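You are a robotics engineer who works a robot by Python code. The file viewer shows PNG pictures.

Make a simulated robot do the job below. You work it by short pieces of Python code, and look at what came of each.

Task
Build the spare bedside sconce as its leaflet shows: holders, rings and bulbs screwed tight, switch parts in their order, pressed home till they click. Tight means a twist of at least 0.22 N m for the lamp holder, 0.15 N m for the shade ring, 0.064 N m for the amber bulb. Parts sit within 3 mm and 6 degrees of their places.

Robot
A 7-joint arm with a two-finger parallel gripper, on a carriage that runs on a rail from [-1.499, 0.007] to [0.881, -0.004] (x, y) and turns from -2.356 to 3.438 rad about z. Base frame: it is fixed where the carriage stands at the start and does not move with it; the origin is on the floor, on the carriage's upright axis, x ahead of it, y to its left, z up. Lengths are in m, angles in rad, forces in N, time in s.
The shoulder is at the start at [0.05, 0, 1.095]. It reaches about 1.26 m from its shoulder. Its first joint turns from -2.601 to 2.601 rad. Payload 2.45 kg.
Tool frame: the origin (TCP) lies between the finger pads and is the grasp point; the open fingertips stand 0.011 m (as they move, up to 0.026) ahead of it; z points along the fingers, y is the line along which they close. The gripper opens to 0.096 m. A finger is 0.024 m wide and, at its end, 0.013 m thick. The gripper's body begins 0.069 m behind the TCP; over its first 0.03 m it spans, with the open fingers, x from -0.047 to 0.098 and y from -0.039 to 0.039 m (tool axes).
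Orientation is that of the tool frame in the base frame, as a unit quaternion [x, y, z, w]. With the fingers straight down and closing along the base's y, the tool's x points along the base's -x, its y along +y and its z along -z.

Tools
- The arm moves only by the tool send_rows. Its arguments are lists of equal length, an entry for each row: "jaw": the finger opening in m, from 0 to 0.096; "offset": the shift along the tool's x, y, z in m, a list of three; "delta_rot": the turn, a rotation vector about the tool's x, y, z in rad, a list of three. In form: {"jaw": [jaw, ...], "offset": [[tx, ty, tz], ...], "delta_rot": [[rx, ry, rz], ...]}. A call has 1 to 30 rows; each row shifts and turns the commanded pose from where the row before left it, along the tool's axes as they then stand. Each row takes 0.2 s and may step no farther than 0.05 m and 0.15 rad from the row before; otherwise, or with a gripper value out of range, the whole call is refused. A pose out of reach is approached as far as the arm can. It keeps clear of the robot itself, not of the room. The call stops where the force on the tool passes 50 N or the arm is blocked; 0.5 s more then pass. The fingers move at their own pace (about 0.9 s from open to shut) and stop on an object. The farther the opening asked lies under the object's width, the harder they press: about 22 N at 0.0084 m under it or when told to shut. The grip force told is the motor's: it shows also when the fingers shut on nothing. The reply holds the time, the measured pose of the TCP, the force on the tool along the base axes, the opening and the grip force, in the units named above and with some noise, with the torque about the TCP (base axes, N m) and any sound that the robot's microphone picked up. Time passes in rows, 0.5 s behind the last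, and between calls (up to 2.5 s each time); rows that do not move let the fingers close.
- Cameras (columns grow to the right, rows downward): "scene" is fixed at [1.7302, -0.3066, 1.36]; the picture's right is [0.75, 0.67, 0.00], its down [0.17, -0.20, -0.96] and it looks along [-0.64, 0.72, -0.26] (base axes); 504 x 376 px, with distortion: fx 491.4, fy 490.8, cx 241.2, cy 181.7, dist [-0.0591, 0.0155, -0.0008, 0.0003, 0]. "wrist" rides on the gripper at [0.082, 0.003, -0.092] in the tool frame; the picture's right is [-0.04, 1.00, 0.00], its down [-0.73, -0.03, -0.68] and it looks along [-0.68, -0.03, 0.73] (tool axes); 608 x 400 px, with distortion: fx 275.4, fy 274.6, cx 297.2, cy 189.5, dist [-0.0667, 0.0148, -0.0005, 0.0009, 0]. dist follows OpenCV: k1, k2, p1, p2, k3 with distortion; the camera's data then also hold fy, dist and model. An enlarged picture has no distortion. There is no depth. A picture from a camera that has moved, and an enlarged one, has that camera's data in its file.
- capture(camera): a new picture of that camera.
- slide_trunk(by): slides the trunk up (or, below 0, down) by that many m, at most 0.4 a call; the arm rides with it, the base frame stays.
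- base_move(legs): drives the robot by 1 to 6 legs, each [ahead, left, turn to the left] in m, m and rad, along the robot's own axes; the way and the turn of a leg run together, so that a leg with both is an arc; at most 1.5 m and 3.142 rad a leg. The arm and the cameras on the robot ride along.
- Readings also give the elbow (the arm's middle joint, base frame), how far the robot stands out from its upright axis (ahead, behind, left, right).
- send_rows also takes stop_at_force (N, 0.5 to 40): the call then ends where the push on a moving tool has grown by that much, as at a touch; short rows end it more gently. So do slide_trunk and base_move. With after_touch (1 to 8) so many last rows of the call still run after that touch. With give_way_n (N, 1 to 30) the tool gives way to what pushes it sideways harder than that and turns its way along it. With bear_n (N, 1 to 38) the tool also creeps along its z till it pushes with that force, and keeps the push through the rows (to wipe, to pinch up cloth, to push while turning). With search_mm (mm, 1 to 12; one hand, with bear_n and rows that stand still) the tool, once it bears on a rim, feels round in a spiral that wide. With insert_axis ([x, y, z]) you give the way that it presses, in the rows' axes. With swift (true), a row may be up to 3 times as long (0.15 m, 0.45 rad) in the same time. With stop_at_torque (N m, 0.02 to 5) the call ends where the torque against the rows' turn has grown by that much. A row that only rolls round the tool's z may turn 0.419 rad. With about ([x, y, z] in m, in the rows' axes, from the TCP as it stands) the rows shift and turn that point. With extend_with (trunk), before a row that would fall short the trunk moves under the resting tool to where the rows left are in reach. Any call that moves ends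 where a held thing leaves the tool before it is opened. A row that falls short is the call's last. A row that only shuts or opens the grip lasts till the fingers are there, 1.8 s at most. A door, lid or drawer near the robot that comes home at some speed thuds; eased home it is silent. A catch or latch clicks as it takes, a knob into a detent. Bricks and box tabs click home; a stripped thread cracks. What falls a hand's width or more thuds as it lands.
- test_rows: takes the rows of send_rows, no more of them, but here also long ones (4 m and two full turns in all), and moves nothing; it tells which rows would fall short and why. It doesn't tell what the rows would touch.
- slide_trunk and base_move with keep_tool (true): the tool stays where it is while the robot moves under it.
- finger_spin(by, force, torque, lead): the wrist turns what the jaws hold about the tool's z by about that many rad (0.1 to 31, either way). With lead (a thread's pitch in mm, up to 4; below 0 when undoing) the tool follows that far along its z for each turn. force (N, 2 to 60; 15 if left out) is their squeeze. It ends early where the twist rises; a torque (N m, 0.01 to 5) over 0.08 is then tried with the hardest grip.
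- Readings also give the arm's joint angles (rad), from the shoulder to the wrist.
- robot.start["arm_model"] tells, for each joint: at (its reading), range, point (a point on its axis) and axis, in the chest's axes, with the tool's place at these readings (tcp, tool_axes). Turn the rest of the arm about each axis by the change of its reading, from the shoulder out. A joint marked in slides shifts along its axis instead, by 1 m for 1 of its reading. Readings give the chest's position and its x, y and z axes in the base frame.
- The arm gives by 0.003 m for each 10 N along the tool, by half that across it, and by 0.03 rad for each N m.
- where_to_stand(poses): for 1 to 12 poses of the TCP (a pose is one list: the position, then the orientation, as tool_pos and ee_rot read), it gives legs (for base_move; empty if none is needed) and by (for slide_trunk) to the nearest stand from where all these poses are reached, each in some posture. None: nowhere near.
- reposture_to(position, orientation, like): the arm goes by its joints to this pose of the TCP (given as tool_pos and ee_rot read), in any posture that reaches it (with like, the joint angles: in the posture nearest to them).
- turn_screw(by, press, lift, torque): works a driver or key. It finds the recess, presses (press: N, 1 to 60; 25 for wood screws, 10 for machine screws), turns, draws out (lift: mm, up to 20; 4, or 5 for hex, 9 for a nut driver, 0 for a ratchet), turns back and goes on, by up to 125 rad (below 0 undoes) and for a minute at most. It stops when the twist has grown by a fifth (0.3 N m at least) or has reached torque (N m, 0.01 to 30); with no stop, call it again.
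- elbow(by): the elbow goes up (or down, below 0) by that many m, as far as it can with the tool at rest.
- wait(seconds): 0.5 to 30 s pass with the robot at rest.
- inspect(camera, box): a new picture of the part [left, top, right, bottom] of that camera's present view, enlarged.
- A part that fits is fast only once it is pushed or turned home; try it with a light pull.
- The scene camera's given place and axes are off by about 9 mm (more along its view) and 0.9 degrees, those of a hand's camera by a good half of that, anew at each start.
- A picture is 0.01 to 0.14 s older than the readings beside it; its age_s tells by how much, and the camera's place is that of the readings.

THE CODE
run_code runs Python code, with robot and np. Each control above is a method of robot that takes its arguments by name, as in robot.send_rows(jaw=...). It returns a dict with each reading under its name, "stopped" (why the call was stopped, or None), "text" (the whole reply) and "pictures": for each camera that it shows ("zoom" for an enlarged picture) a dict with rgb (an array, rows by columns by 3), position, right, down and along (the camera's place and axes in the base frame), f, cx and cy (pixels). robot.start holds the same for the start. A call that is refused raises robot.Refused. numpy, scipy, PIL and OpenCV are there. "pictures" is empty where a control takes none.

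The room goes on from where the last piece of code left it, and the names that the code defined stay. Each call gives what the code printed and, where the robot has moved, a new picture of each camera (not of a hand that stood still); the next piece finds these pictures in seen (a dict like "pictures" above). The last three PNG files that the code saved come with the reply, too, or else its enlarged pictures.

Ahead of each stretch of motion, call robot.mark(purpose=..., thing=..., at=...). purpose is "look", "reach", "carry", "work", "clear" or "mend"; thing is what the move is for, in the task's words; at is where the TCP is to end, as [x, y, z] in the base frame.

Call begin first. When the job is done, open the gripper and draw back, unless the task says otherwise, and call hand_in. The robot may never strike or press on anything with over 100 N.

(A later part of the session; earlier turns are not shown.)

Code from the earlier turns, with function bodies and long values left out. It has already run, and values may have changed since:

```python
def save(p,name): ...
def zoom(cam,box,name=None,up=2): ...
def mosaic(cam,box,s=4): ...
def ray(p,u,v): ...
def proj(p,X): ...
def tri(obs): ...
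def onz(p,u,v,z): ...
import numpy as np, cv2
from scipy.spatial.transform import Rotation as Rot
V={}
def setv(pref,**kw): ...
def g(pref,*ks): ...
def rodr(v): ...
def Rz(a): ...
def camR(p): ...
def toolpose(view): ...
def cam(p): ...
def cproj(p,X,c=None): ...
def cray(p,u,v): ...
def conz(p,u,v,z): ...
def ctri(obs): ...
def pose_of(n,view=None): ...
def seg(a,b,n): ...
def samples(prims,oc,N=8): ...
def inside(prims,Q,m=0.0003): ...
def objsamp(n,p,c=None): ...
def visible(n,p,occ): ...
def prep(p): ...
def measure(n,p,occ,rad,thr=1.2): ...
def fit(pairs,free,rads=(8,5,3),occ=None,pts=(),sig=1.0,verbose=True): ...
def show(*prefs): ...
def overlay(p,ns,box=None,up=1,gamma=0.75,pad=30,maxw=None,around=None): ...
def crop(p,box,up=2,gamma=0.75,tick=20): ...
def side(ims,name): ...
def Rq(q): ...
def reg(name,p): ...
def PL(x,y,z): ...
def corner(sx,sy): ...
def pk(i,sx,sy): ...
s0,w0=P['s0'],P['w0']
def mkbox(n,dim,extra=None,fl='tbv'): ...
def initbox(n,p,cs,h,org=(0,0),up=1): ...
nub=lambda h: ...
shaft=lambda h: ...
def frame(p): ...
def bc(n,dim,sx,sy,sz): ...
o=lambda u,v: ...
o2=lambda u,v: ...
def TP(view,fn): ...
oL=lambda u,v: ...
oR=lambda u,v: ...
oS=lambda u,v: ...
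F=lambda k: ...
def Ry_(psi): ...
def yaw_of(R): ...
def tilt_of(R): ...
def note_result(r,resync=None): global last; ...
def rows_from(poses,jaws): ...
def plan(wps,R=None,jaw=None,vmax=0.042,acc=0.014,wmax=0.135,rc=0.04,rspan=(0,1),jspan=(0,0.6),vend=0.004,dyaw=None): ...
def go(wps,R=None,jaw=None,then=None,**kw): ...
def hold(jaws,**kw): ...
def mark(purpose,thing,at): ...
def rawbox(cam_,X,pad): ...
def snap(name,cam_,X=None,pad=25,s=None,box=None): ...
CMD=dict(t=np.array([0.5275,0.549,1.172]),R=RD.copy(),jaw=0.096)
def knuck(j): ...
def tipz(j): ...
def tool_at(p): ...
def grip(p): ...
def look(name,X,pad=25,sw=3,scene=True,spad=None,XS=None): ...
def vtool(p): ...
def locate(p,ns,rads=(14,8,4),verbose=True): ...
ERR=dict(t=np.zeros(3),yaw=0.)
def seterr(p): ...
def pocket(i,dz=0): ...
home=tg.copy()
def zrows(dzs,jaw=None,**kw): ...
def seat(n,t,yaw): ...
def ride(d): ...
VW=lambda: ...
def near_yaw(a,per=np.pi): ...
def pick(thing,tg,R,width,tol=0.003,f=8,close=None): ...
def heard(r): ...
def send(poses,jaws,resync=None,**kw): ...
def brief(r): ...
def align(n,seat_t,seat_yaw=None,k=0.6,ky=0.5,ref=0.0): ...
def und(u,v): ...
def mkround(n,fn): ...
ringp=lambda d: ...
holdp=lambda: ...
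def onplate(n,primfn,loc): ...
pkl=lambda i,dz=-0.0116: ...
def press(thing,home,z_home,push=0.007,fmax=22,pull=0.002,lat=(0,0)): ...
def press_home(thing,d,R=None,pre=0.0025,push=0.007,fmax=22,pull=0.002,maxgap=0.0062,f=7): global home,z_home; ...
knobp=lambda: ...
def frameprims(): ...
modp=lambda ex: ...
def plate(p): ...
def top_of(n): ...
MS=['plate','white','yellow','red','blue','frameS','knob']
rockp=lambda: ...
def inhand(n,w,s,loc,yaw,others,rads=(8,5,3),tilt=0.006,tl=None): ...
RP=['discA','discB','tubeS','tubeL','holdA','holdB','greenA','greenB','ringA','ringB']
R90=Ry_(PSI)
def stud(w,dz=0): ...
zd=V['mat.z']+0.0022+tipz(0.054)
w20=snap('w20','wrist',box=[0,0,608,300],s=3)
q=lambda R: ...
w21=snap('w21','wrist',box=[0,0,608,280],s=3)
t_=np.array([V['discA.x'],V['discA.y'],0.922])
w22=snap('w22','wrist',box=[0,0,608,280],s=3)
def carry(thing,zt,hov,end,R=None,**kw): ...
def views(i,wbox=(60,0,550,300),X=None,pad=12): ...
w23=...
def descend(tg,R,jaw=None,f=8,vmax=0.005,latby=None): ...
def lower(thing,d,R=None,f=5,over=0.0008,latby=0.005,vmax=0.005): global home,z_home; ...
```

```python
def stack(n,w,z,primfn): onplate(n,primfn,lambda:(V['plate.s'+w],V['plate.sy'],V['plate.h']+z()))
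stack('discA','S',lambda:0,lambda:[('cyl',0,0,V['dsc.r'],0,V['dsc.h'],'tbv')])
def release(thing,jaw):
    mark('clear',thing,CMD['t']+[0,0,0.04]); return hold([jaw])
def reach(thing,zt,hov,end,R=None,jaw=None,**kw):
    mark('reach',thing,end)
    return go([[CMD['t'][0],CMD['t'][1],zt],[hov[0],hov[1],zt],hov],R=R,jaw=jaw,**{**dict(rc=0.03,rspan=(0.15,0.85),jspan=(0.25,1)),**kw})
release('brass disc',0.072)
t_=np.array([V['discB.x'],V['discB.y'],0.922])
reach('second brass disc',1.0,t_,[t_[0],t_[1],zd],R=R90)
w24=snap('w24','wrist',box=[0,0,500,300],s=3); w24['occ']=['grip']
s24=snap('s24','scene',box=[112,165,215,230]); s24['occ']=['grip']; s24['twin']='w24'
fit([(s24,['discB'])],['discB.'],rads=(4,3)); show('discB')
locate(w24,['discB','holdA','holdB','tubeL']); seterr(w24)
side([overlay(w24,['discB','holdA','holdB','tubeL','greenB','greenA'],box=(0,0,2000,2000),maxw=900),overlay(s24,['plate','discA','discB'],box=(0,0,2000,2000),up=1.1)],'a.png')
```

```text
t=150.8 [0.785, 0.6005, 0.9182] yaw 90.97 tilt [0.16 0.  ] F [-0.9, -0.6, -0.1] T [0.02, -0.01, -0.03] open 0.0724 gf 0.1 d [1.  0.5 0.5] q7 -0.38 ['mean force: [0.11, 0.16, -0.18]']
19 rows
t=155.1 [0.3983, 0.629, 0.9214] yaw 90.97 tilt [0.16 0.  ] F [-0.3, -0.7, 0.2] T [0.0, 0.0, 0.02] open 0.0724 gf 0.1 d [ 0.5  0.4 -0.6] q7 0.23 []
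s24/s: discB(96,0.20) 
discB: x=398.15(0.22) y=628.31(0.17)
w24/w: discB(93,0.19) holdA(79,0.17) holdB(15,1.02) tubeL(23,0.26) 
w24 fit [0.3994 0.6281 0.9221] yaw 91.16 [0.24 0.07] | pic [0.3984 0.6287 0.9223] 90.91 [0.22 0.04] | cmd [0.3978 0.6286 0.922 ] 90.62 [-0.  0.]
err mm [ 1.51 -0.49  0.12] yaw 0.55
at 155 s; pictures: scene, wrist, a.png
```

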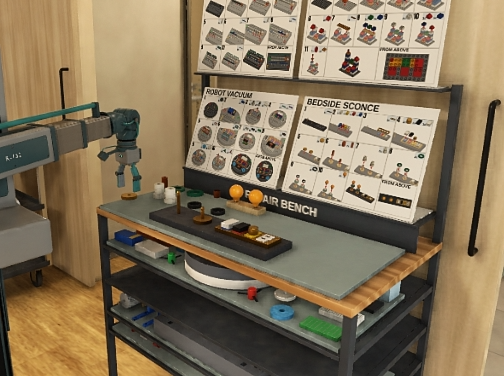

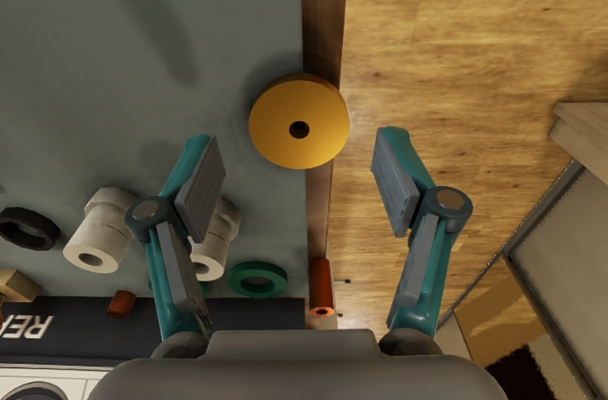

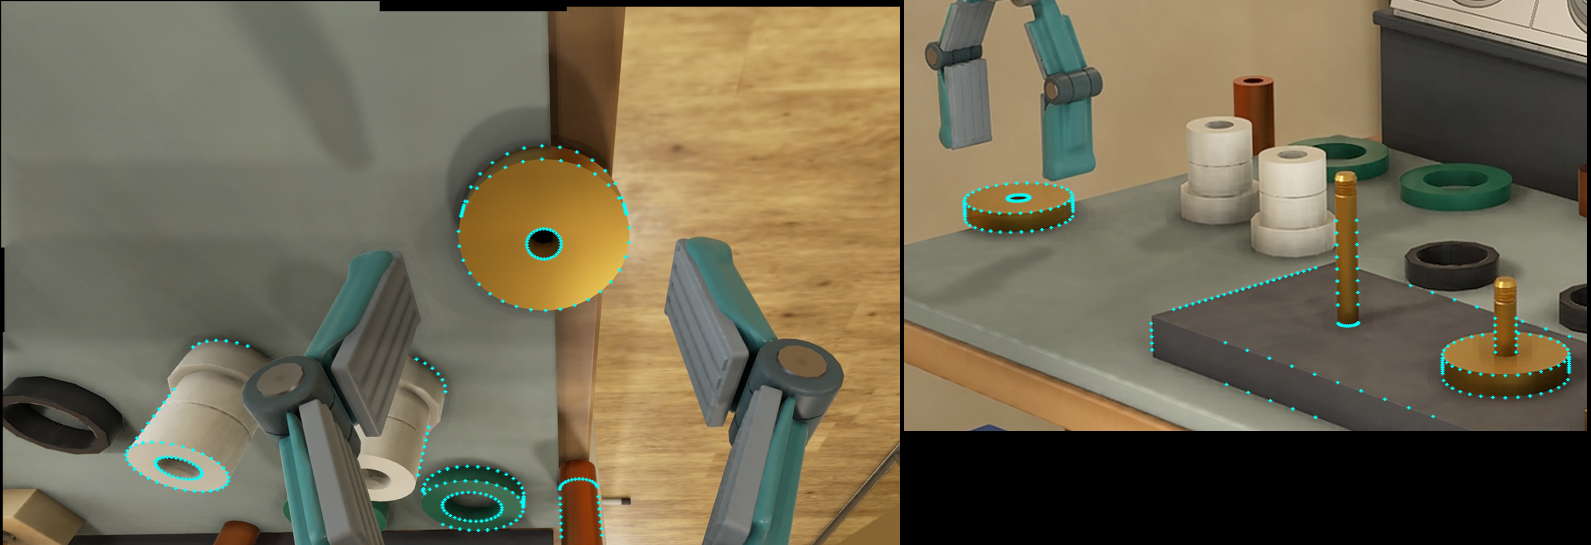

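```python
ERR['yaw']=0.003
if pick('second brass disc',np.array([V['discB.x']+0.0008,V['discB.y'],zd]),R90,0.054):
    off=zd-V['mat.z']
    carry('second brass disc',1.012,stud('T',V['plate.hT']+0.006+off),stud('T',off),rc=0.035)
    w25,s25=views(25,(0,0,608,300))
    inhand('discB',w25,s25,(0,0,off),0,MS+['discA','ringA','ringB','holdA','tubeS'])
    print('part - axis',(pose_of('discB')[0]-stud('T',V['plate.hT']))*1000)
    side([overlay(w25,MS+['ringA','ringB','discA','discB','holdA','tubeS'],box=(0,0,2000,2000),maxw=1000),overlay(s25,['plate','discA','discB'],box=(0,0,2000,2000),up=1.1)],'a.png')
```

```text
t=156.6 [0.3976, 0.6295, 0.8986] yaw 90.41 tilt [0.24 0.08] F [0.4, -0.5, -0.8] T [0.04, 0.02, 0.01] open 0.0724 gf 0.0 d [0.2 0.7 0.7] q7 0.24 []
t=157.6 [0.3976, 0.6295, 0.8987] yaw 90.41 tilt [0.24 0.08] F [-0.3, -0.4, 0.9] T [0.0, 0.0, 0.01] open 0.0538 gf 21.8 d [0.2 0.7 0.8] q7 0.24 ['mean force: [-0.05, -0.05, 0.36]']
16 rows
t=161.3 [0.6856, 0.599, 0.9918] yaw 90.41 tilt [0.24 0.08] F [0.5, 0.6, -0.2] T [-0.01, -0.03, 0.0] open 0.0538 gf 21.6 d [1.1 0.1 0.5] q7 -0.22 []
w25/w: plate(81,0.68) frameS(58,1.44) rockW(34,0.47) discA(61,2.06) ringA(34,0.74) ringB(71,0.46) holdA(81,0.26) 
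w25 fit [0.6848 0.5991 0.9924] yaw 90.46 [0.23 0.12] | pic [0.6838 0.5983 0.9929] 90.42 [0.18 0.09] | cmd [0.6845 0.5989 0.9913] 90.44 [-0.  0.]
w25/w: discB(87,0.40) 
s25/s: discB(69,0.34) 
discB: x=684.84(0.04) y=598.70(0.06) z=965.51(0.07) yaw=-0.00(0.86) rx=0.23(0.14) ry=-0.52(0.18)
in tool frame [ 0.44  0.05 26.88]
part - axis [ 0.3009 -0.1925  6.3829]
at 161 s; pictures: scene, wrist, a.png
```

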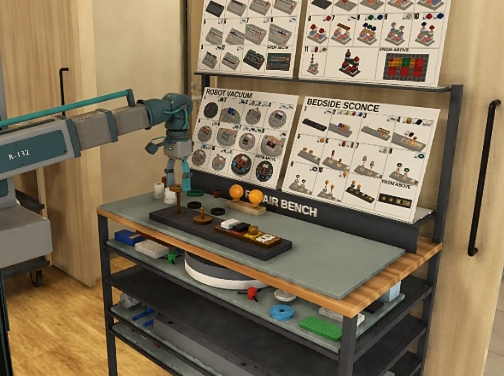

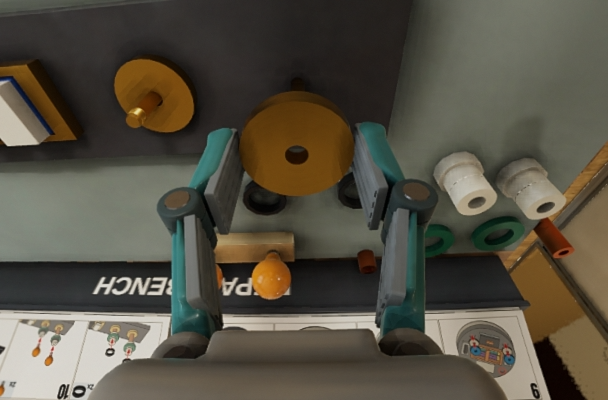

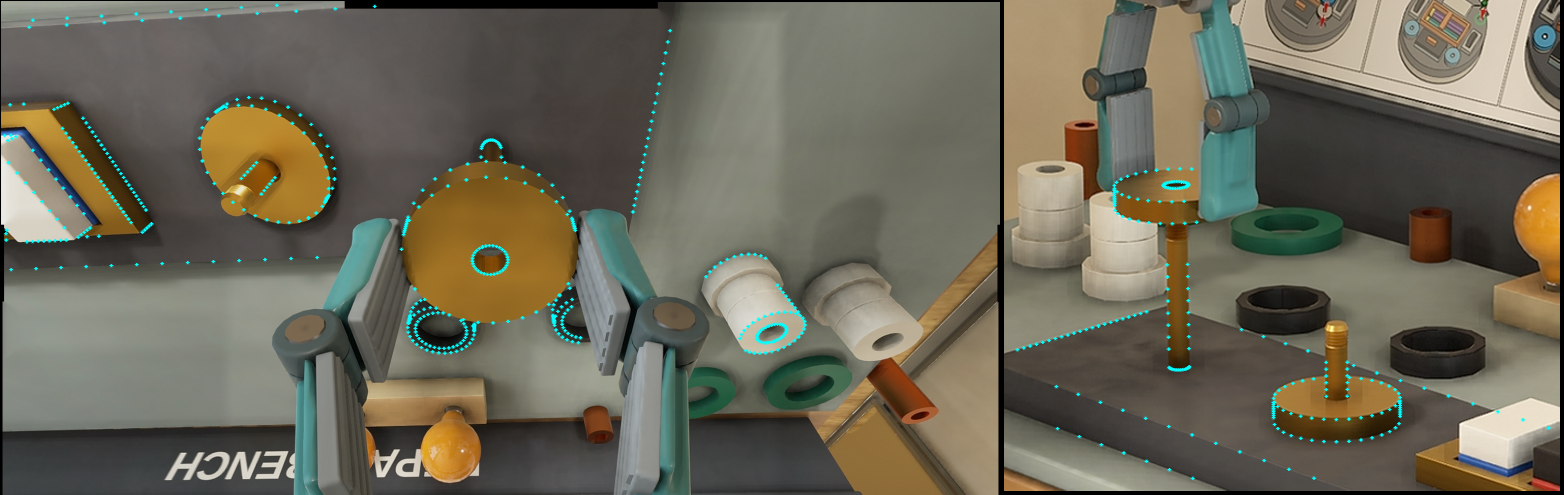

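```python
seterr(w25)
gap=lower('second brass disc',stud('T',0)-pose_of('discB')[0])
if abs(gap)<0.0022:
    stack('discB','T',lambda:0,lambda:[('cyl',0,0,V['dsc.r'],0,V['dsc.h'],'tbv')])
    release('second brass disc',0.070)
    Rt=rodr([np.radians(8),0,0])@R90
    gp=np.array([V['tubeS.x'],V['tubeS.y'],V['mat.z']+0.015])      # pad point, 8 mm behind the tips
    tgS=gp-Rt[:,2]*(tipz(0.022)-0.008); print(tgS)
    hv=tgS+[0,-0.003,0.032]
    mark('reach','short tube',tgS)
    go([[CMD['t'][0],CMD['t'][1],1.0],[hv[0],hv[1]-0.01,0.99],hv],R=Rt,jaw=0.040,rspan=(0.25,0.85),jspan=(0.3,1),rc=0.028)
    w26=snap('w26','wrist',box=[0,0,608,300],s=3); w26['occ']=['grip']
    s26=snap('s26','scene',box=[180,135,265,215]); s26['occ']=['grip']; s26['twin']='w26'
    locate(w26,['tubeS','greenA','greenB']); seterr(w26)
    side([overlay(w26,['tubeS','greenB','greenA'],box=(0,0,2000,2000),maxw=900),overlay(s26,['tubeS','greenA'],box=(0,0,2000,2000),up=1.1)],'a.png')
```

```text
err mm [0.24 0.19 1.05] yaw 0.02
t=164.9 [0.6847, 0.5979, 0.9189] yaw 90.41 tilt [0.24 0.08] F [-0.2, 0.7, 2.6] T [-0.03, 0.03, 0.0] open 0.0538 gf 21.5 d [ 0.5 -1.2  2.7] q7 -0.22 []
gap to seat mm 0.8
t=165.6 [0.6848, 0.5982, 0.917] yaw 90.41 tilt [0.08 0.24] F [-0.8, -0.7, 0.8] T [-0.04, 0.0, -0.01] open 0.0704 gf 0.0 d [ 0.6 -0.9  0.8] q7 -0.22 ['mean force: [0.13, 0.15, 0.93]']
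[0.6019 0.84   0.9049]
16 rows
t=169.3 [0.6026, 0.8362, 0.9373] yaw 90.75 tilt [0.19 8.16] F [0.0, 0.6, -0.2] T [-0.01, 0.02, -0.02] open 0.0402 gf 0.0 d [ 0.7 -0.8  0.4] q7 -0.07 []
w26/w: tubeS(95,0.46) greenA(73,0.69) greenB(38,0.33) 
w26 fit [0.6018 0.8369 0.9375] yaw 90.91 [0.16 7.93] | pic [0.6019 0.8374 0.9387] 90.74 [0.14 8.08] | cmd [0.6019 0.837  0.9369] 90.62 [-0.    7.97]
err mm [-0.13 -0.08  0.64] yaw 0.29
at 169 s; pictures: scene, wrist, a.png
```

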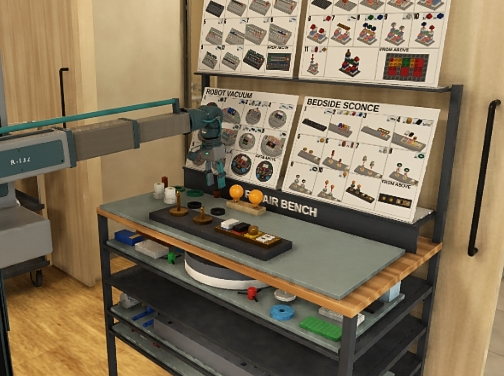

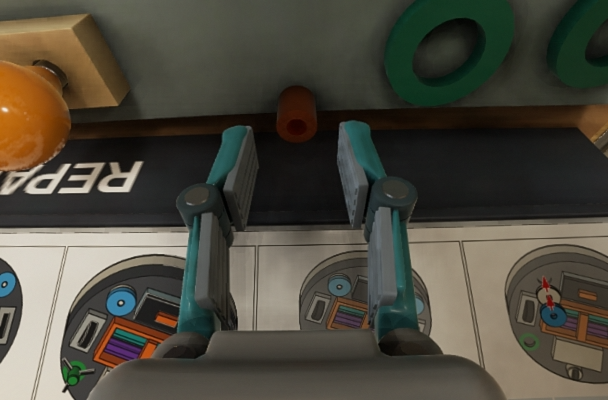

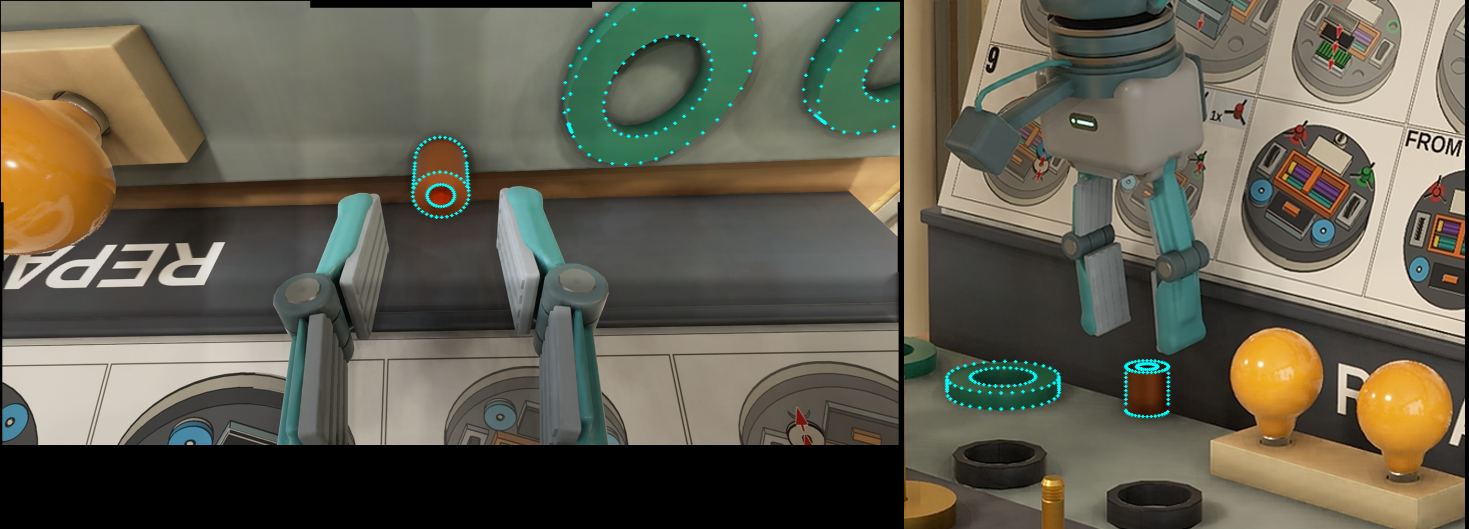

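```python
ERR['yaw']=0.002
if pick('short tube',tgS,Rt,0.022):
    rel=tgS-np.array([V['tubeS.x'],V['tubeS.y'],V['mat.z']]); loc=Rt.T@(-rel)
    mark('carry','short tube',stud('S',0.01)+rel)
    hov=stud('S',V['plate.hS']+0.006)+rel
    go([CMD['t']+[0,-0.008,0.092],[hov[0],hov[1],0.998],hov],rc=0.03)
    w27,s27=views(27,(0,0,608,300))
    t,R=toolpose(w27)
    ST=MS+['discA','discB','ringA','ringB']
    inhand('tubeS',w27,s27,loc,0,ST,tl=np.array([0,0,1.]),tilt=0.015)
    print('part - axis',(pose_of('tubeS')[0]-stud('S',V['plate.hS']))*1000)
    side([overlay(w27,ST+['tubeS'],box=(0,0,2000,2000),maxw=1000),overlay(s27,['plate','discA','discB','tubeS'],around=['tubeS','discA'],maxw=500)],'a.png')
```

```text
t=171.2 [0.602, 0.8392, 0.9057] yaw 90.75 tilt [0.19 8.16] F [-0.5, 0.7, -0.2] T [0.01, 0.03, -0.01] open 0.0402 gf 0.0 d [-0.  -0.9  1.4] q7 -0.07 []
t=172.0 [0.602, 0.8393, 0.9057] yaw 90.75 tilt [0.19 8.16] F [-0.2, 0.6, 0.3] T [-0.01, 0.0, 0.01] open 0.0204 gf 22.0 d [-0.  -0.8  1.4] q7 -0.07 ['mean force: [0.06, -0.09, 0.23]']
15 rows
t=175.5 [0.7849, 0.5972, 0.9742] yaw 90.75 tilt [0.19 8.16] F [0.4, -0.3, -0.3] T [0.0, 0.04, 0.01] open 0.0204 gf 22.2 d [ 0.5 -0.2  1.5] q7 -0.39 []
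w27/w: plate(65,0.27) yellow(8,1.00) frameS(90,0.87) knob(20,1.48) rockB(63,0.86) rockW(63,0.56) discA(55,2.43) discB(59,0.59) ringA(95,0.66) ringB(1,1.24) 
w27 fit [0.785  0.5977 0.9739] yaw 90.83 [0.12 8.18] | pic [0.7844 0.5982 0.9748] 90.82 [0.12 8.07] | cmd [0.7844 0.5974 0.9727] 90.51 [0.02 7.97]
w27/w: tubeS(65,0.57) 
s27/s: tubeS(35,0.44) 
tubeS: x=784.96(0.10) y=600.19(0.12) z=941.04(0.11) yaw=0.00(0.86) rx=0.16(0.19) ry=-0.07(0.26)
in tool frame [ 2.21  0.1  32.9 ]
part - axis [0.5444 0.2323 7.4422]
at 176 s; pictures: scene, wrist, a.png
```

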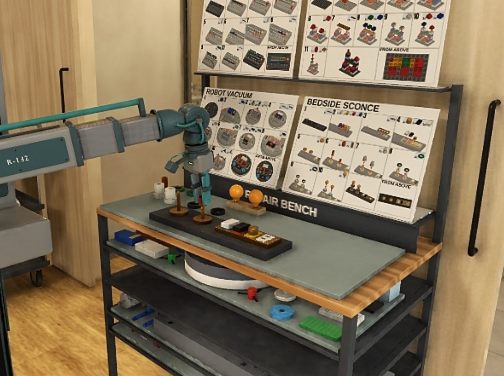

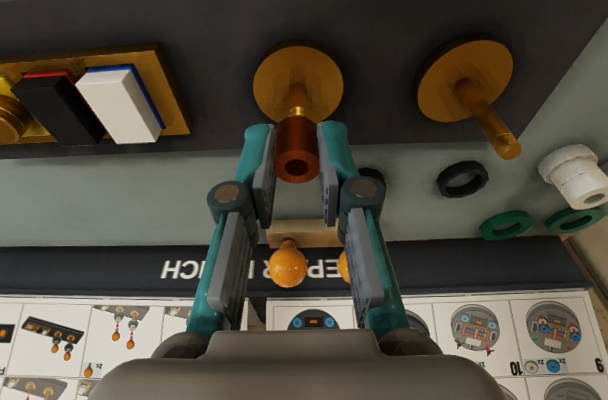

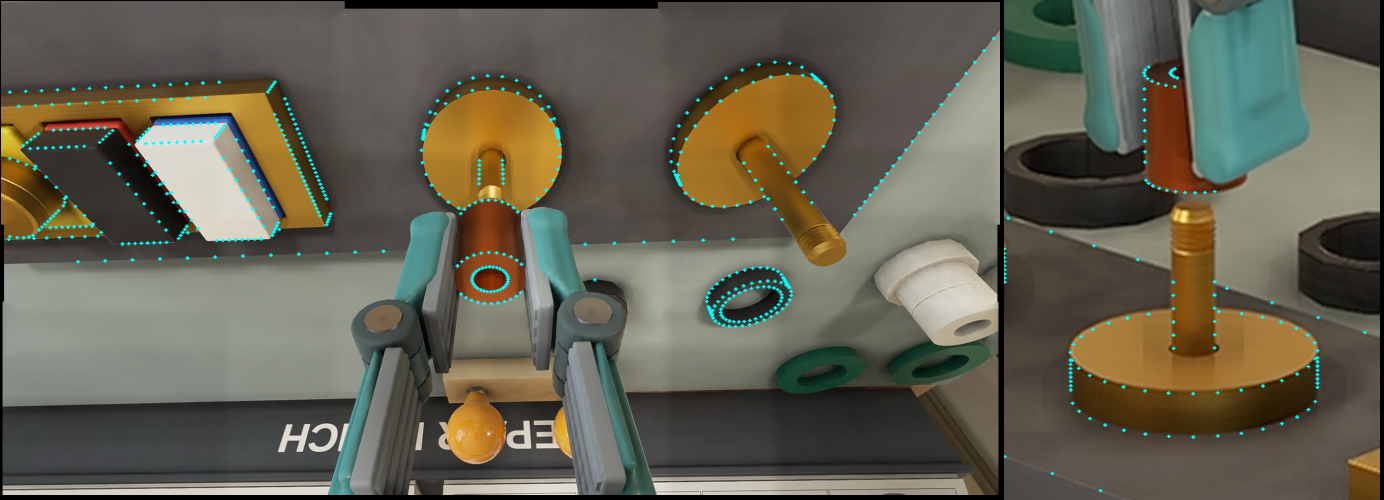

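```python
def descend(tg,R,jaw=None,f=8,vmax=0.005,latby=None,ax=(0,0,-1.)):
    t0=CMD['t'].copy(); R0_=CMD['R'].copy(); ax=np.array(ax); d=tg-t0; L=d@ax; lat=d-ax*L
    n=max(1,int(np.ceil(abs(L)/vmax))); latby=latby or abs(L)*0.5; rv=Rot.from_matrix(R@R0_.T).as_rotvec(); out=[]
    for i in range(1,n+1):
        w=min(1,abs(L)*i/n/latby); w=w*w*(3-2*w); out.append((t0+ax*L*i/n+lat*w,rodr(rv*w)@R0_))
    return send(out,[CMD['jaw'] if jaw is None else jaw]*n,**(dict(stop_at_force=f) if f else {}))
seterr(w27)
gap=lower('short tube',stud('S',V['dsc.h'])-pose_of('tubeS')[0])
if abs(gap)<0.0022:
    stack('tubeS','S',lambda:V['dsc.h'],lambda:[('cyl',0,0,V['tS.r'],0,V['tS.h'],'tbv')])
    release('short tube',0.040)
    zt_=V['mat.z']+V['tL.h']; setv('tubeL',z=V['mat.z']-0.010); V['tL.h']+=0.010
    zL=zt_-0.020+tipz(0.022); t_=np.array([V['tubeL.x'],V['tubeL.y'],zL+0.034]); print(zt_,zL)
    reach('long tube',1.0,t_,[t_[0],t_[1],zL],R=R90)
    w28=snap('w28','wrist',box=[0,0,450,300],s=3); w28['occ']=['grip']
    s28=snap('s28','scene',box=[130,160,215,215]); s28['occ']=['grip']; s28['twin']='w28'
    locate(w28,['tubeL','greenA','greenB'])
    fit([(w28,['tubeL','greenB','greenA']),(w20,['tubeL']),(w24,['tubeL','greenB']),(s0,['tubeL','greenB'])],['tubeL.','tL.','greenB.','v_w28.'],rads=(5,3),occ=['holdB','holdA']); show('tubeL','tL','greenB'); seterr(w28)
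    side([overlay(w28,['tubeL','greenB','greenA'],box=(0,0,2000,2000),maxw=800),overlay(s28,['tubeL','discB','discA','tubeS','holdB','holdA'],box=(0,0,2000,2000),up=1.3)],'a.png')
```

```text
err mm [0.54 0.27 1.18] yaw 0.32
t=178.2 [0.7845, 0.5977, 0.9346] yaw 90.75 tilt [0.19 8.16] F [0.2, -1.2, 1.3] T [0.0, 0.01, 0.03] open 0.0204 gf 21.6 d [0.6 0.5 1.2] q7 -0.39 ["stopped in row 9: the force on the tool changed by as much as was asked; the commanded pose now lies on the row's line, as far along as the tool got"]
gap to seat mm 0.7
t=178.7 [0.7845, 0.5978, 0.9345] yaw 90.75 tilt [0.19 8.16] F [-0.1, -0.2, 0.2] T [0.03, 0.0, 0.0] open 0.0398 gf 0.0 d [0.6 0.6 1.1] q7 -0.39 ['mean force: [0.09, -0.36, 0.49]']
0.9091187544170181 0.9154326604116618
19 rows
t=183.0 [0.3815, 0.796, 0.9512] yaw 90.49 tilt [0.24 0.08] F [0.0, -0.8, 0.3] T [0.01, -0.02, 0.01] open 0.0398 gf 0.0 d [-0.1 -0.5  1.8] q7 0.21 []
w28/w: tubeL(95,0.94) greenA(94,0.64) greenB(78,0.66) 
w28 fit [0.3817 0.7968 0.951 ] yaw 90.54 [ 0.28 -0.15] | pic [0.381  0.7975 0.9506] 90.63 [0.25 0.14] | cmd [0.3816 0.7965 0.9494] 90.62 [0. 0.]
w28/w: tubeL(95,0.23) greenB(77,0.37) greenA(94,0.46) 
w20/w: tubeL(86,0.19) 
w24/w: tubeL(29,0.61) greenB(83,0.36) 
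s0/s: tubeL(74,0.27) greenB(60,0.28) 
tubeL: x=381.95(0.06) y=796.01(0.10) z=861.54(0.16)
tL: r=10.88(0.03) h=47.85(0.15) ri=5.44(0.03)
greenB: x=442.67(0.05) y=800.56(0.05)
err mm [0.15 0.13 0.98] yaw -0.06
at 183 s; pictures: scene, wrist, a.png
```

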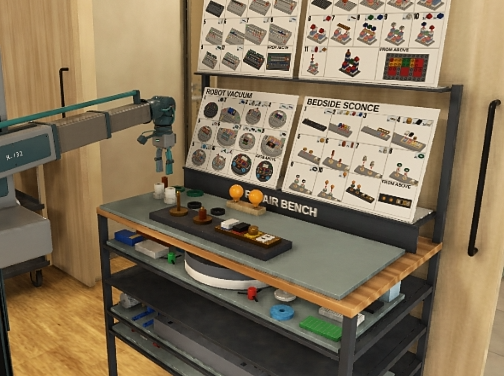

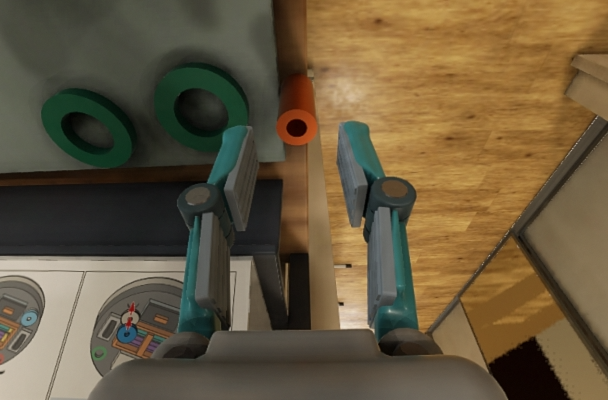

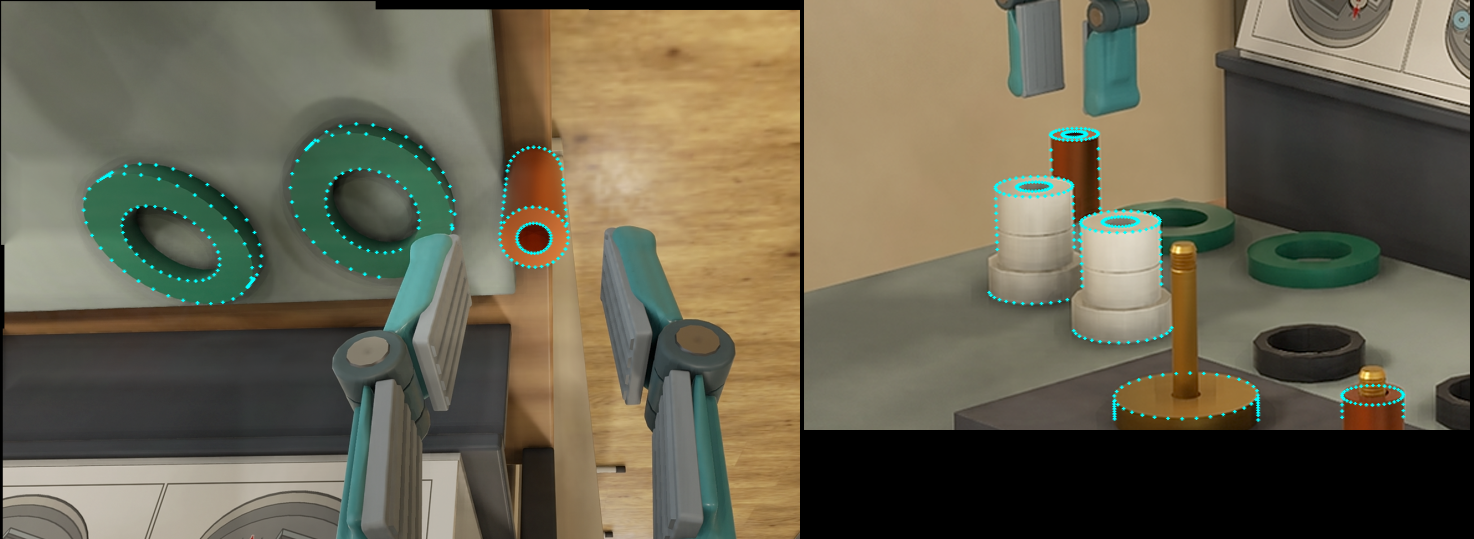

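```python
if pick('long tube',np.array([V['tubeL.x']+0.0004,V['tubeL.y'],zL]),R90,0.0215):
    off=zL-V['tubeL.z']
    hov=stud('T',V['plate.hT']+0.006+off)
    mark('carry','long tube',stud('T',0.01+off))
    go([CMD['t']+[0,0,0.10],[hov[0],hov[1],1.045],hov],rc=0.033)
    w29,s29=views(29,(0,0,608,300))
    ST=MS+['discA','discB','tubeS','ringA','ringB','holdA','holdB']
    inhand('tubeL',w29,s29,(0,0,off),0,ST,tilt=0.01)
    print('part - axis',(pose_of('tubeL')[0]-stud('T',V['plate.hT']))*1000)
    side([overlay(w29,ST+['tubeL'],box=(0,0,2000,2000),maxw=1000),overlay(s29,['plate','discA','discB','tubeL'],around=['tubeL','discB'],maxw=500)],'a.png')
```

```text
t=184.9 [0.3837, 0.7956, 0.916] yaw 90.49 tilt [0.24 0.08] F [0.6, -1.1, -0.2] T [0.0, -0.04, -0.01] open 0.0398 gf 0.0 d [ 1.5 -0.3  1.6] q7 0.21 []
t=185.9 [0.3836, 0.7956, 0.916] yaw 90.49 tilt [0.24 0.08] F [0.1, -0.2, 0.9] T [0.01, 0.02, -0.01] open 0.0219 gf 22.1 d [ 1.4 -0.3  1.6] q7 0.21 ['mean force: [-0.07, -0.06, -0.15]']
17 rows
t=189.8 [0.6863, 0.5992, 1.0211] yaw 90.65 tilt [0.24 0.08] F [-0.2, 0.8, -0.6] T [-0.01, 0.02, 0.0] open 0.0219 gf 21.3 d [1.8 0.3 2.1] q7 -0.22 []
w29/w: plate(64,0.86) frameS(67,1.30) rockB(15,0.90) rockW(52,0.70) discA(58,2.20) discB(55,0.69) tubeS(63,1.81) ringA(21,1.00) ringB(9,0.58) holdA(95,0.10) holdB(95,0.22) 
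w29 fit [0.6854 0.5993 1.0205] yaw 90.58 [0.27 0.14] | pic [0.6849 0.598  1.0209] 90.55 [0.23 0.04] | cmd [0.6845 0.5989 1.019 ] 90.67 [ 0. -0.]
w29/w: tubeL(73,0.56) 
s29/s: tubeL(41,1.18) 
tubeL: x=684.80(0.08) y=598.81(0.12) z=966.74(0.14) yaw=0.02(0.86) rx=-0.94(0.14) ry=1.13(0.10)
in tool frame [ 0.62  0.87 53.77]
part - axis [ 0.2617 -0.076   7.6156]
at 190 s; pictures: scene, wrist, a.png
```

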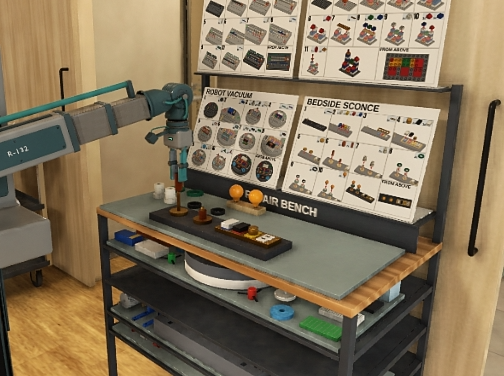

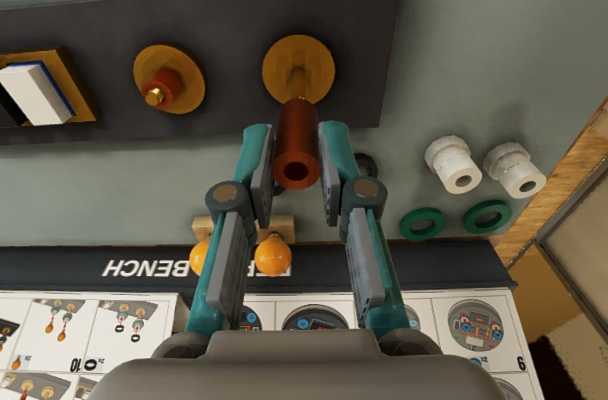

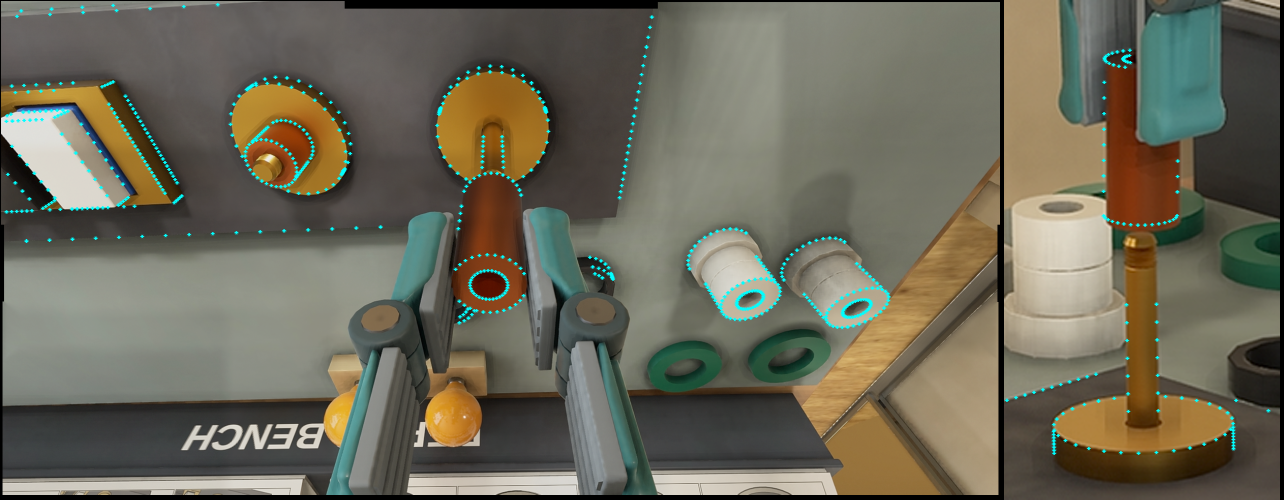

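```python
old=g('plate','x','y','yaw')
sP=snap('sP','scene',box=[145,195,300,265]); sP['occ']=['grip','tubeL','discA','discB','tubeS']; sP['twin']='w29'
fit([(sP,['plate','frameS','rockB','rockW','knob'])],['plate.x','plate.y','plate.yaw'],rads=(4,3)); print((g('plate','x','y','yaw')-old)*[1000,1000,57.3])
V['plate.x'],V['plate.y'],V['plate.yaw']=old
t,R=toolpose(w29); X=t+R@np.array([0.0012,0,0.0548])
setv('tubeL',x=(X[0],0.002),y=(X[1],0.002),z=(X[2],0.002),yaw=0,rx=(0.002,0.01),ry=(-0.004,0.004))
fit([(w29,['tubeL']),(s29,['tubeL'])],['tubeL.x','tubeL.y','tubeL.z','tubeL.rx','tubeL.ry'],rads=(5,3,2)); show('tubeL')
print('part - axis',(pose_of('tubeL')[0]-stud('T',V['plate.hT']))*1000)
side([overlay(w29,['tubeL','plate'],around=['tubeL'],maxw=600,pad=40),overlay(s29,['plate','tubeL'],around=['tubeL'],maxw=600,pad=35)],'a.png')
```

```text
sP/s: plate(163,0.18) frameS(131,0.34) rockB(58,0.50) rockW(55,0.50) knob(48,0.31) 
[-0.095   0.0983  0.0764]
w29/w: tubeL(29,0.43) 
s29/s: tubeL(45,0.62) 
tubeL: x=684.99(0.07) y=599.69(0.09) z=964.59(0.13) yaw=0.00(0.86) rx=0.33(0.18) ry=0.20(0.12)
part - axis [0.4481 0.8049 5.4641]
at 190 s; pictures: a.png
```

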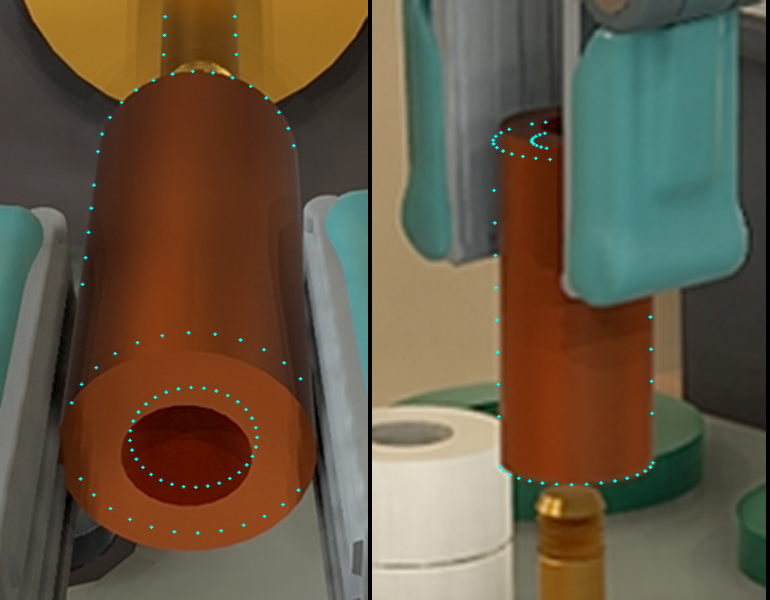

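```python
V['tL.h']=0.0497; setv('tubeL',x=(0.6852,0.002),y=(0.5996,0.002),z=(0.9647,0.002),yaw=0,rx=(0.0,0.01),ry=(0.0,0.01))
fit([(w29,['tubeL']),(s29,['tubeL'])],['tubeL.x','tubeL.y','tubeL.z','tubeL.rx','tubeL.ry','tL.h'],rads=(8,5,3,2)); show('tubeL','tL')
print('part - axis',(pose_of('tubeL')[0]-stud('T',V['plate.hT']))*1000)
side([overlay(w29,['tubeL','plate'],around=['tubeL'],maxw=450,pad=40),overlay(s29,['plate','tubeL'],around=['tubeL'],maxw=450,pad=35)],'a.png')
```

```text
w29/w: tubeL(73,0.31) 
s29/s: tubeL(50,0.55) 
tubeL: x=684.85(0.07) y=599.68(0.10) z=964.57(0.15) yaw=0.00(0.86) rx=0.03(0.14) ry=1.04(0.09)
tL: r=10.88(0.03) h=50.00(0.17) ri=5.44(0.03)
part - axis [0.3121 0.7892 5.4437]
at 190 s; pictures: a.png
```

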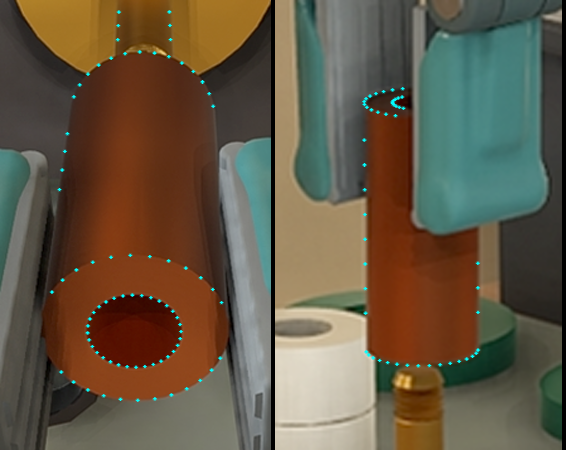

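```python
seterr(w29)
d,Rn=align('tubeL',stud('T',V['dsc.h']),None,k=0.5,ref=0.006); print(d*1000)
gap=lower('long tube',d,Rn)
if abs(gap)<0.0025:
    stack('tubeL','T',lambda:V['dsc.h'],lambda:[('cyl',0,0,V['tL.r'],0,V['tL.h'],'tbv')])
    release('long tube',0.05)
    zH=V['mat.z']+V['hd.h']-0.028+tipz(0.033); t_=np.array([V['holdA.x'],V['holdA.y'],zH+0.042]); print(zH)
    reach('lamp holder',1.0,t_,[t_[0],t_[1],zH],R=R90,jaw=0.05,rc=0.025)
    w30=snap('w30','wrist',box=[0,0,608,300],s=3); w30['occ']=['grip']
    s30=snap('s30','scene',box=[140,160,225,230]); s30['occ']=['grip']; s30['twin']='w30'
    locate(w30,['holdA','holdB','ringA','greenA','greenB','plate']); seterr(w30)
    side([overlay(w30,['holdA','holdB','ringA','greenA','greenB','plate'],box=(0,0,2000,2000),maxw=900),overlay(s30,['tubeL','discB','discA','tubeS','holdB','holdA'],box=(0,0,2000,2000),up=1.3)],'a.png')
```

```text
err mm [0.87 0.42 1.5 ] yaw -0.09
[ -0.8728  -0.7735 -63.5429]
t=192.8 [0.6851, 0.597, 0.9572] yaw 90.49 tilt [0.32 0.16] F [0.4, 0.3, 1.7] T [0.03, 0.01, 0.01] open 0.0219 gf 22.1 d [ 1.4 -1.1  2.5] q7 -0.22 []
gap to seat mm 0.2
t=193.8 [0.6846, 0.5972, 0.9577] yaw 90.49 tilt [ 0.57 -0.24] F [-0.1, 0.1, 0.7] T [0.0, -0.01, 0.02] open 0.05 gf 0.0 d [ 0.9 -0.9  3. ] q7 -0.22 ['mean force: [-0.53, -0.17, 1.06]']
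0.9164605631247421
13 rows
t=196.9 [0.5338, 0.696, 0.9603] yaw 90.49 tilt [0.32 0.16] F [0.1, -0.1, -0.4] T [0.02, 0.02, 0.0] open 0.05 gf 0.1 d [ 1.1 -0.1  1.8] q7 0.02 []
w30/w: holdA(92,0.26) holdB(81,0.32) ringA(95,0.76) greenA(95,0.28) plate(11,0.95) 
w30 fit [0.5339 0.696  0.9606] yaw 90.57 [0.4 0.1] | pic [0.5335 0.696  0.961 ] 90.56 [0.29 0.  ] | cmd [0.5327 0.6961 0.9585] 90.62 [-0. -0.]
err mm [ 1.22 -0.11  2.15] yaw -0.05
at 197 s; pictures: scene, wrist, a.png
```

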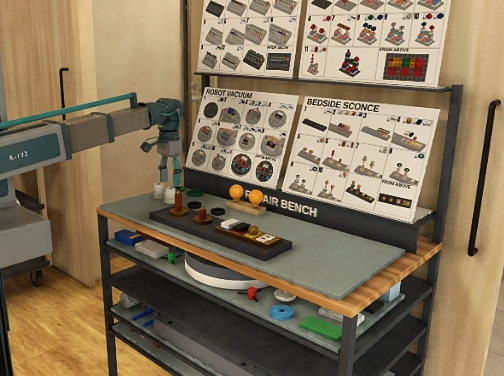

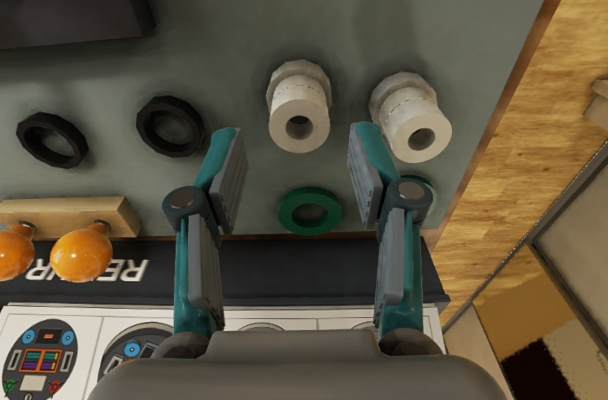

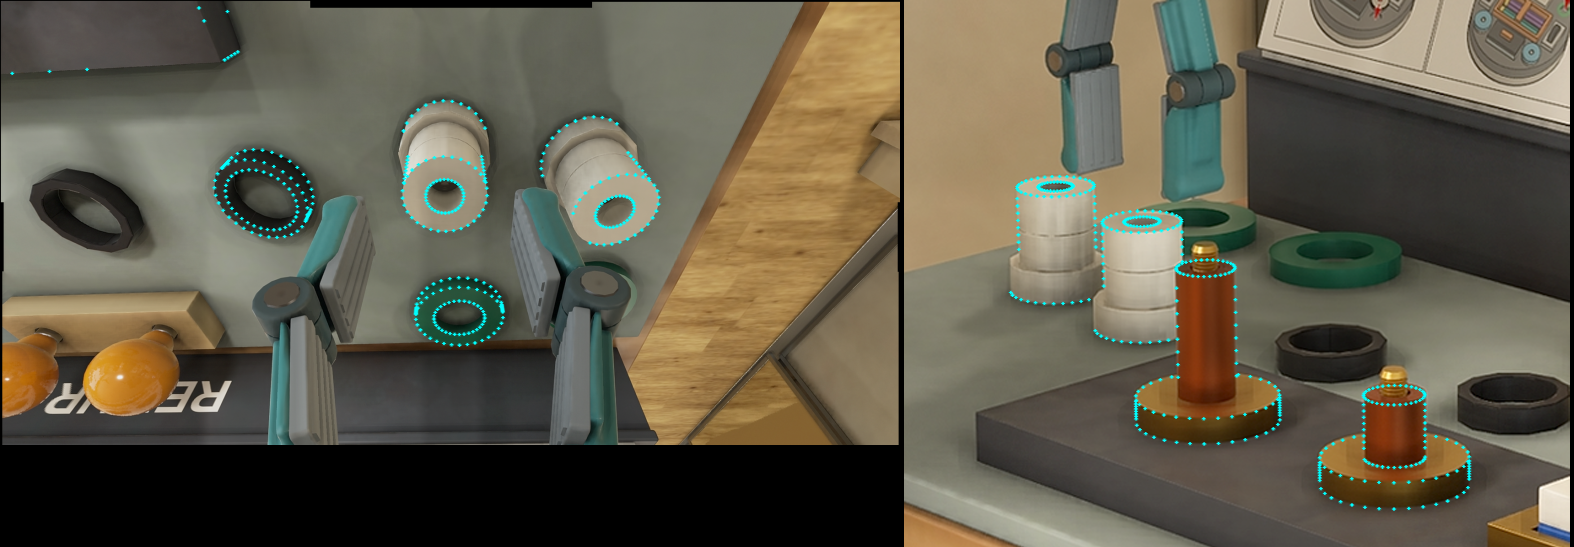

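```python
sh=np.array([0.0008,-0.0003,0.0015]); CMD['t']+=sh; ERR['t']-=sh
STK=['discA','discB','tubeS','tubeL']
if pick('lamp holder',np.array([V['holdA.x'],V['holdA.y'],zH]),R90,0.033):
    off=zH-V['mat.z']
    hov=stud('S',V['plate.hS']+0.007+off)
    carry('lamp holder',1.02,hov,stud('S',0.0335+off),rc=0.03)
    w31,s31=views(31,(0,0,608,300))
    ST=MS+['discB','tubeL','ringA','ringB','holdB']
    w31['occ']+=STK
    inhand('holdA',w31,s31,(0,0,off),0,ST,tilt=0.01)
    print('part - axis',(pose_of('holdA')[0]-stud('S',V['plate.hS']))*1000)
    side([overlay(w31,ST+['holdA'],box=(0,0,2000,2000),maxw=1000),overlay(s31,['plate','discA','tubeS','holdA'],around=['holdA','tubeS'],maxw=600)],'a.png')
```

```text
t=199.2 [0.5333, 0.6953, 0.9168] yaw 90.49 tilt [0.32 0.16] F [-0.5, 0.0, 0.2] T [-0.01, 0.0, -0.04] open 0.05 gf 0.0 d [ 1.1 -0.6  1. ] q7 0.03 []
t=200.0 [0.5335, 0.6953, 0.9168] yaw 90.49 tilt [ 0.   -0.16] F [-0.2, -0.5, 0.0] T [0.0, 0.0, -0.01] open 0.0322 gf 22.3 d [ 1.3 -0.6  1. ] q7 0.02 ['mean force: [0.0, -0.04, -0.08]']
16 rows
t=203.7 [0.7849, 0.5981, 0.9851] yaw 90.57 tilt [0.16 0.32] F [-0.6, -0.4, 0.7] T [0.01, -0.02, 0.0] open 0.0322 gf 22.3 d [ 0.5 -1.9 -0.2] q7 -0.37 []
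w31/w: plate(59,0.30) white(5,1.00) yellow(9,0.67) frameS(103,0.79) knob(40,1.10) rockB(63,0.87) rockW(63,0.43) discB(56,0.56) tubeL(59,0.93) ringA(95,0.73) holdB(9,0.63) 
w31 fit [0.7846 0.6001 0.9858] yaw 90.61 [0.15 0.21] | pic [0.7846 0.6009 0.9868] 90.59 [0.26 0.15] | cmd [0.7844 0.6    0.9853] 90.66 [-0. -0.]
w31/w: holdA(68,0.36) 
s31/s: holdA(57,0.24) 
holdA: x=784.58(0.11) y=600.17(0.09) z=941.53(0.07) yaw=0.00(0.86) rx=0.21(0.11) ry=-0.12(0.14)
in tool frame [ 0.06  0.09 44.25]
part - axis [0.164  0.206  7.9272]
at 204 s; pictures: scene, wrist, a.png
```

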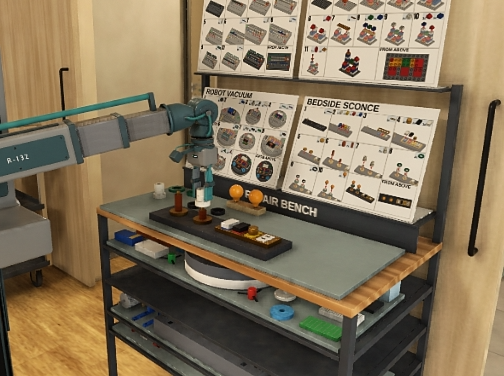

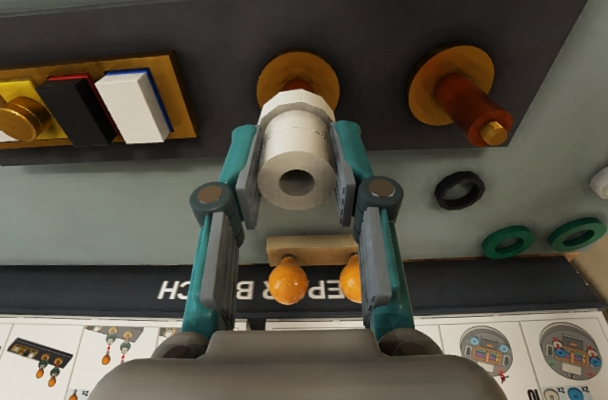

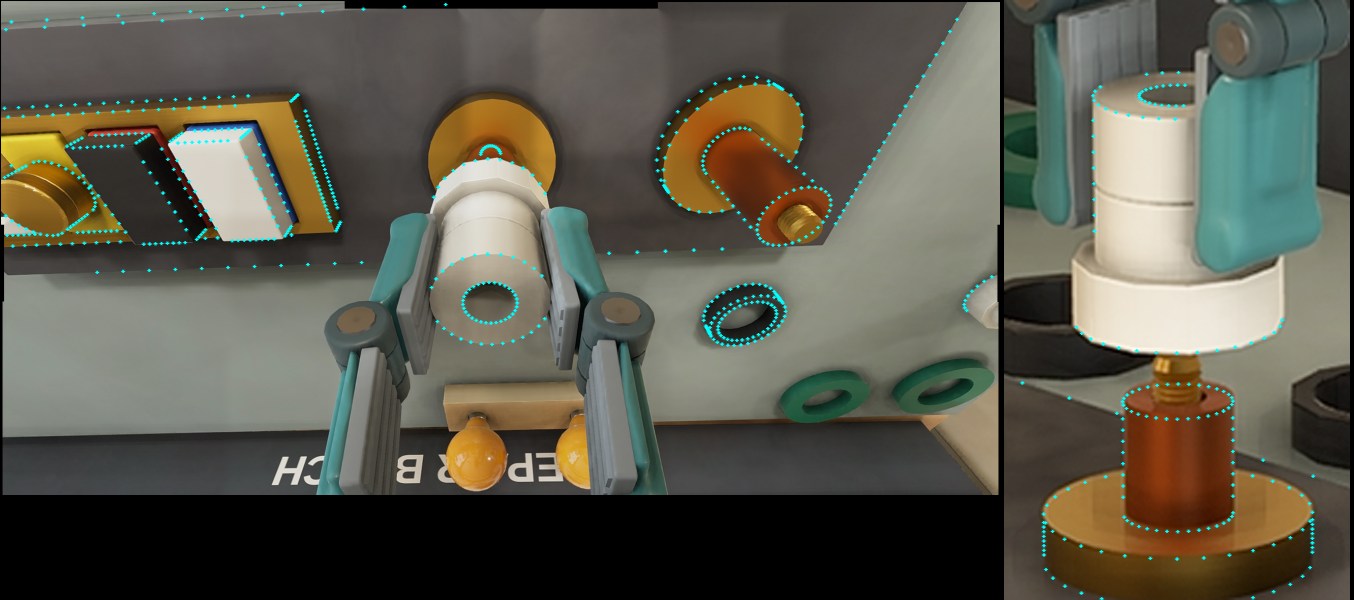

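```python
seterr(w31)
seatz=V['dsc.h']+V['tS.h']
gap=lower('lamp holder',stud('S',seatz+0.002)-pose_of('holdA')[0],f=4,over=0,vmax=0.0025,latby=0.005)
print('holder bottom over tube mm',(gap+0.002)*1000)
w32=snap('w32','wrist',[stud('T',0.05),stud('T',0.07)],pad=22,s=6); w32['occ']=['grip']
s32=snap('s32','scene',[stud('T',0.05),stud('T',0.075),stud('S',0.02),stud('S',0.07)],pad=12); s32['occ']=['grip']
side([crop(w32,(0,0,2000,2000),1.6,0.8),crop(s32,(0,0,2000,2000),2.2,0.9)],'a.png')
```

```text
err mm [0.14 0.11 0.48] yaw -0.05
t=205.4 [0.7853, 0.5984, 0.9762] yaw 90.57 tilt [-0.    0.32] F [-0.3, 0.1, 0.9] T [-0.05, 0.01, -0.01] open 0.0322 gf 21.6 d [ 1.  -1.4  0.5] q7 -0.37 ["stopped in row 6: the force on the tool changed by as much as was asked; the commanded pose now lies on the row's line, as far along as the tool got"]
gap to seat mm 5.3
holder bottom over tube mm 7.339433385455394
crop origin 0 0 up 1.6
crop origin 0 0 up 2.2
at 205 s; pictures: scene, wrist, a.png
```

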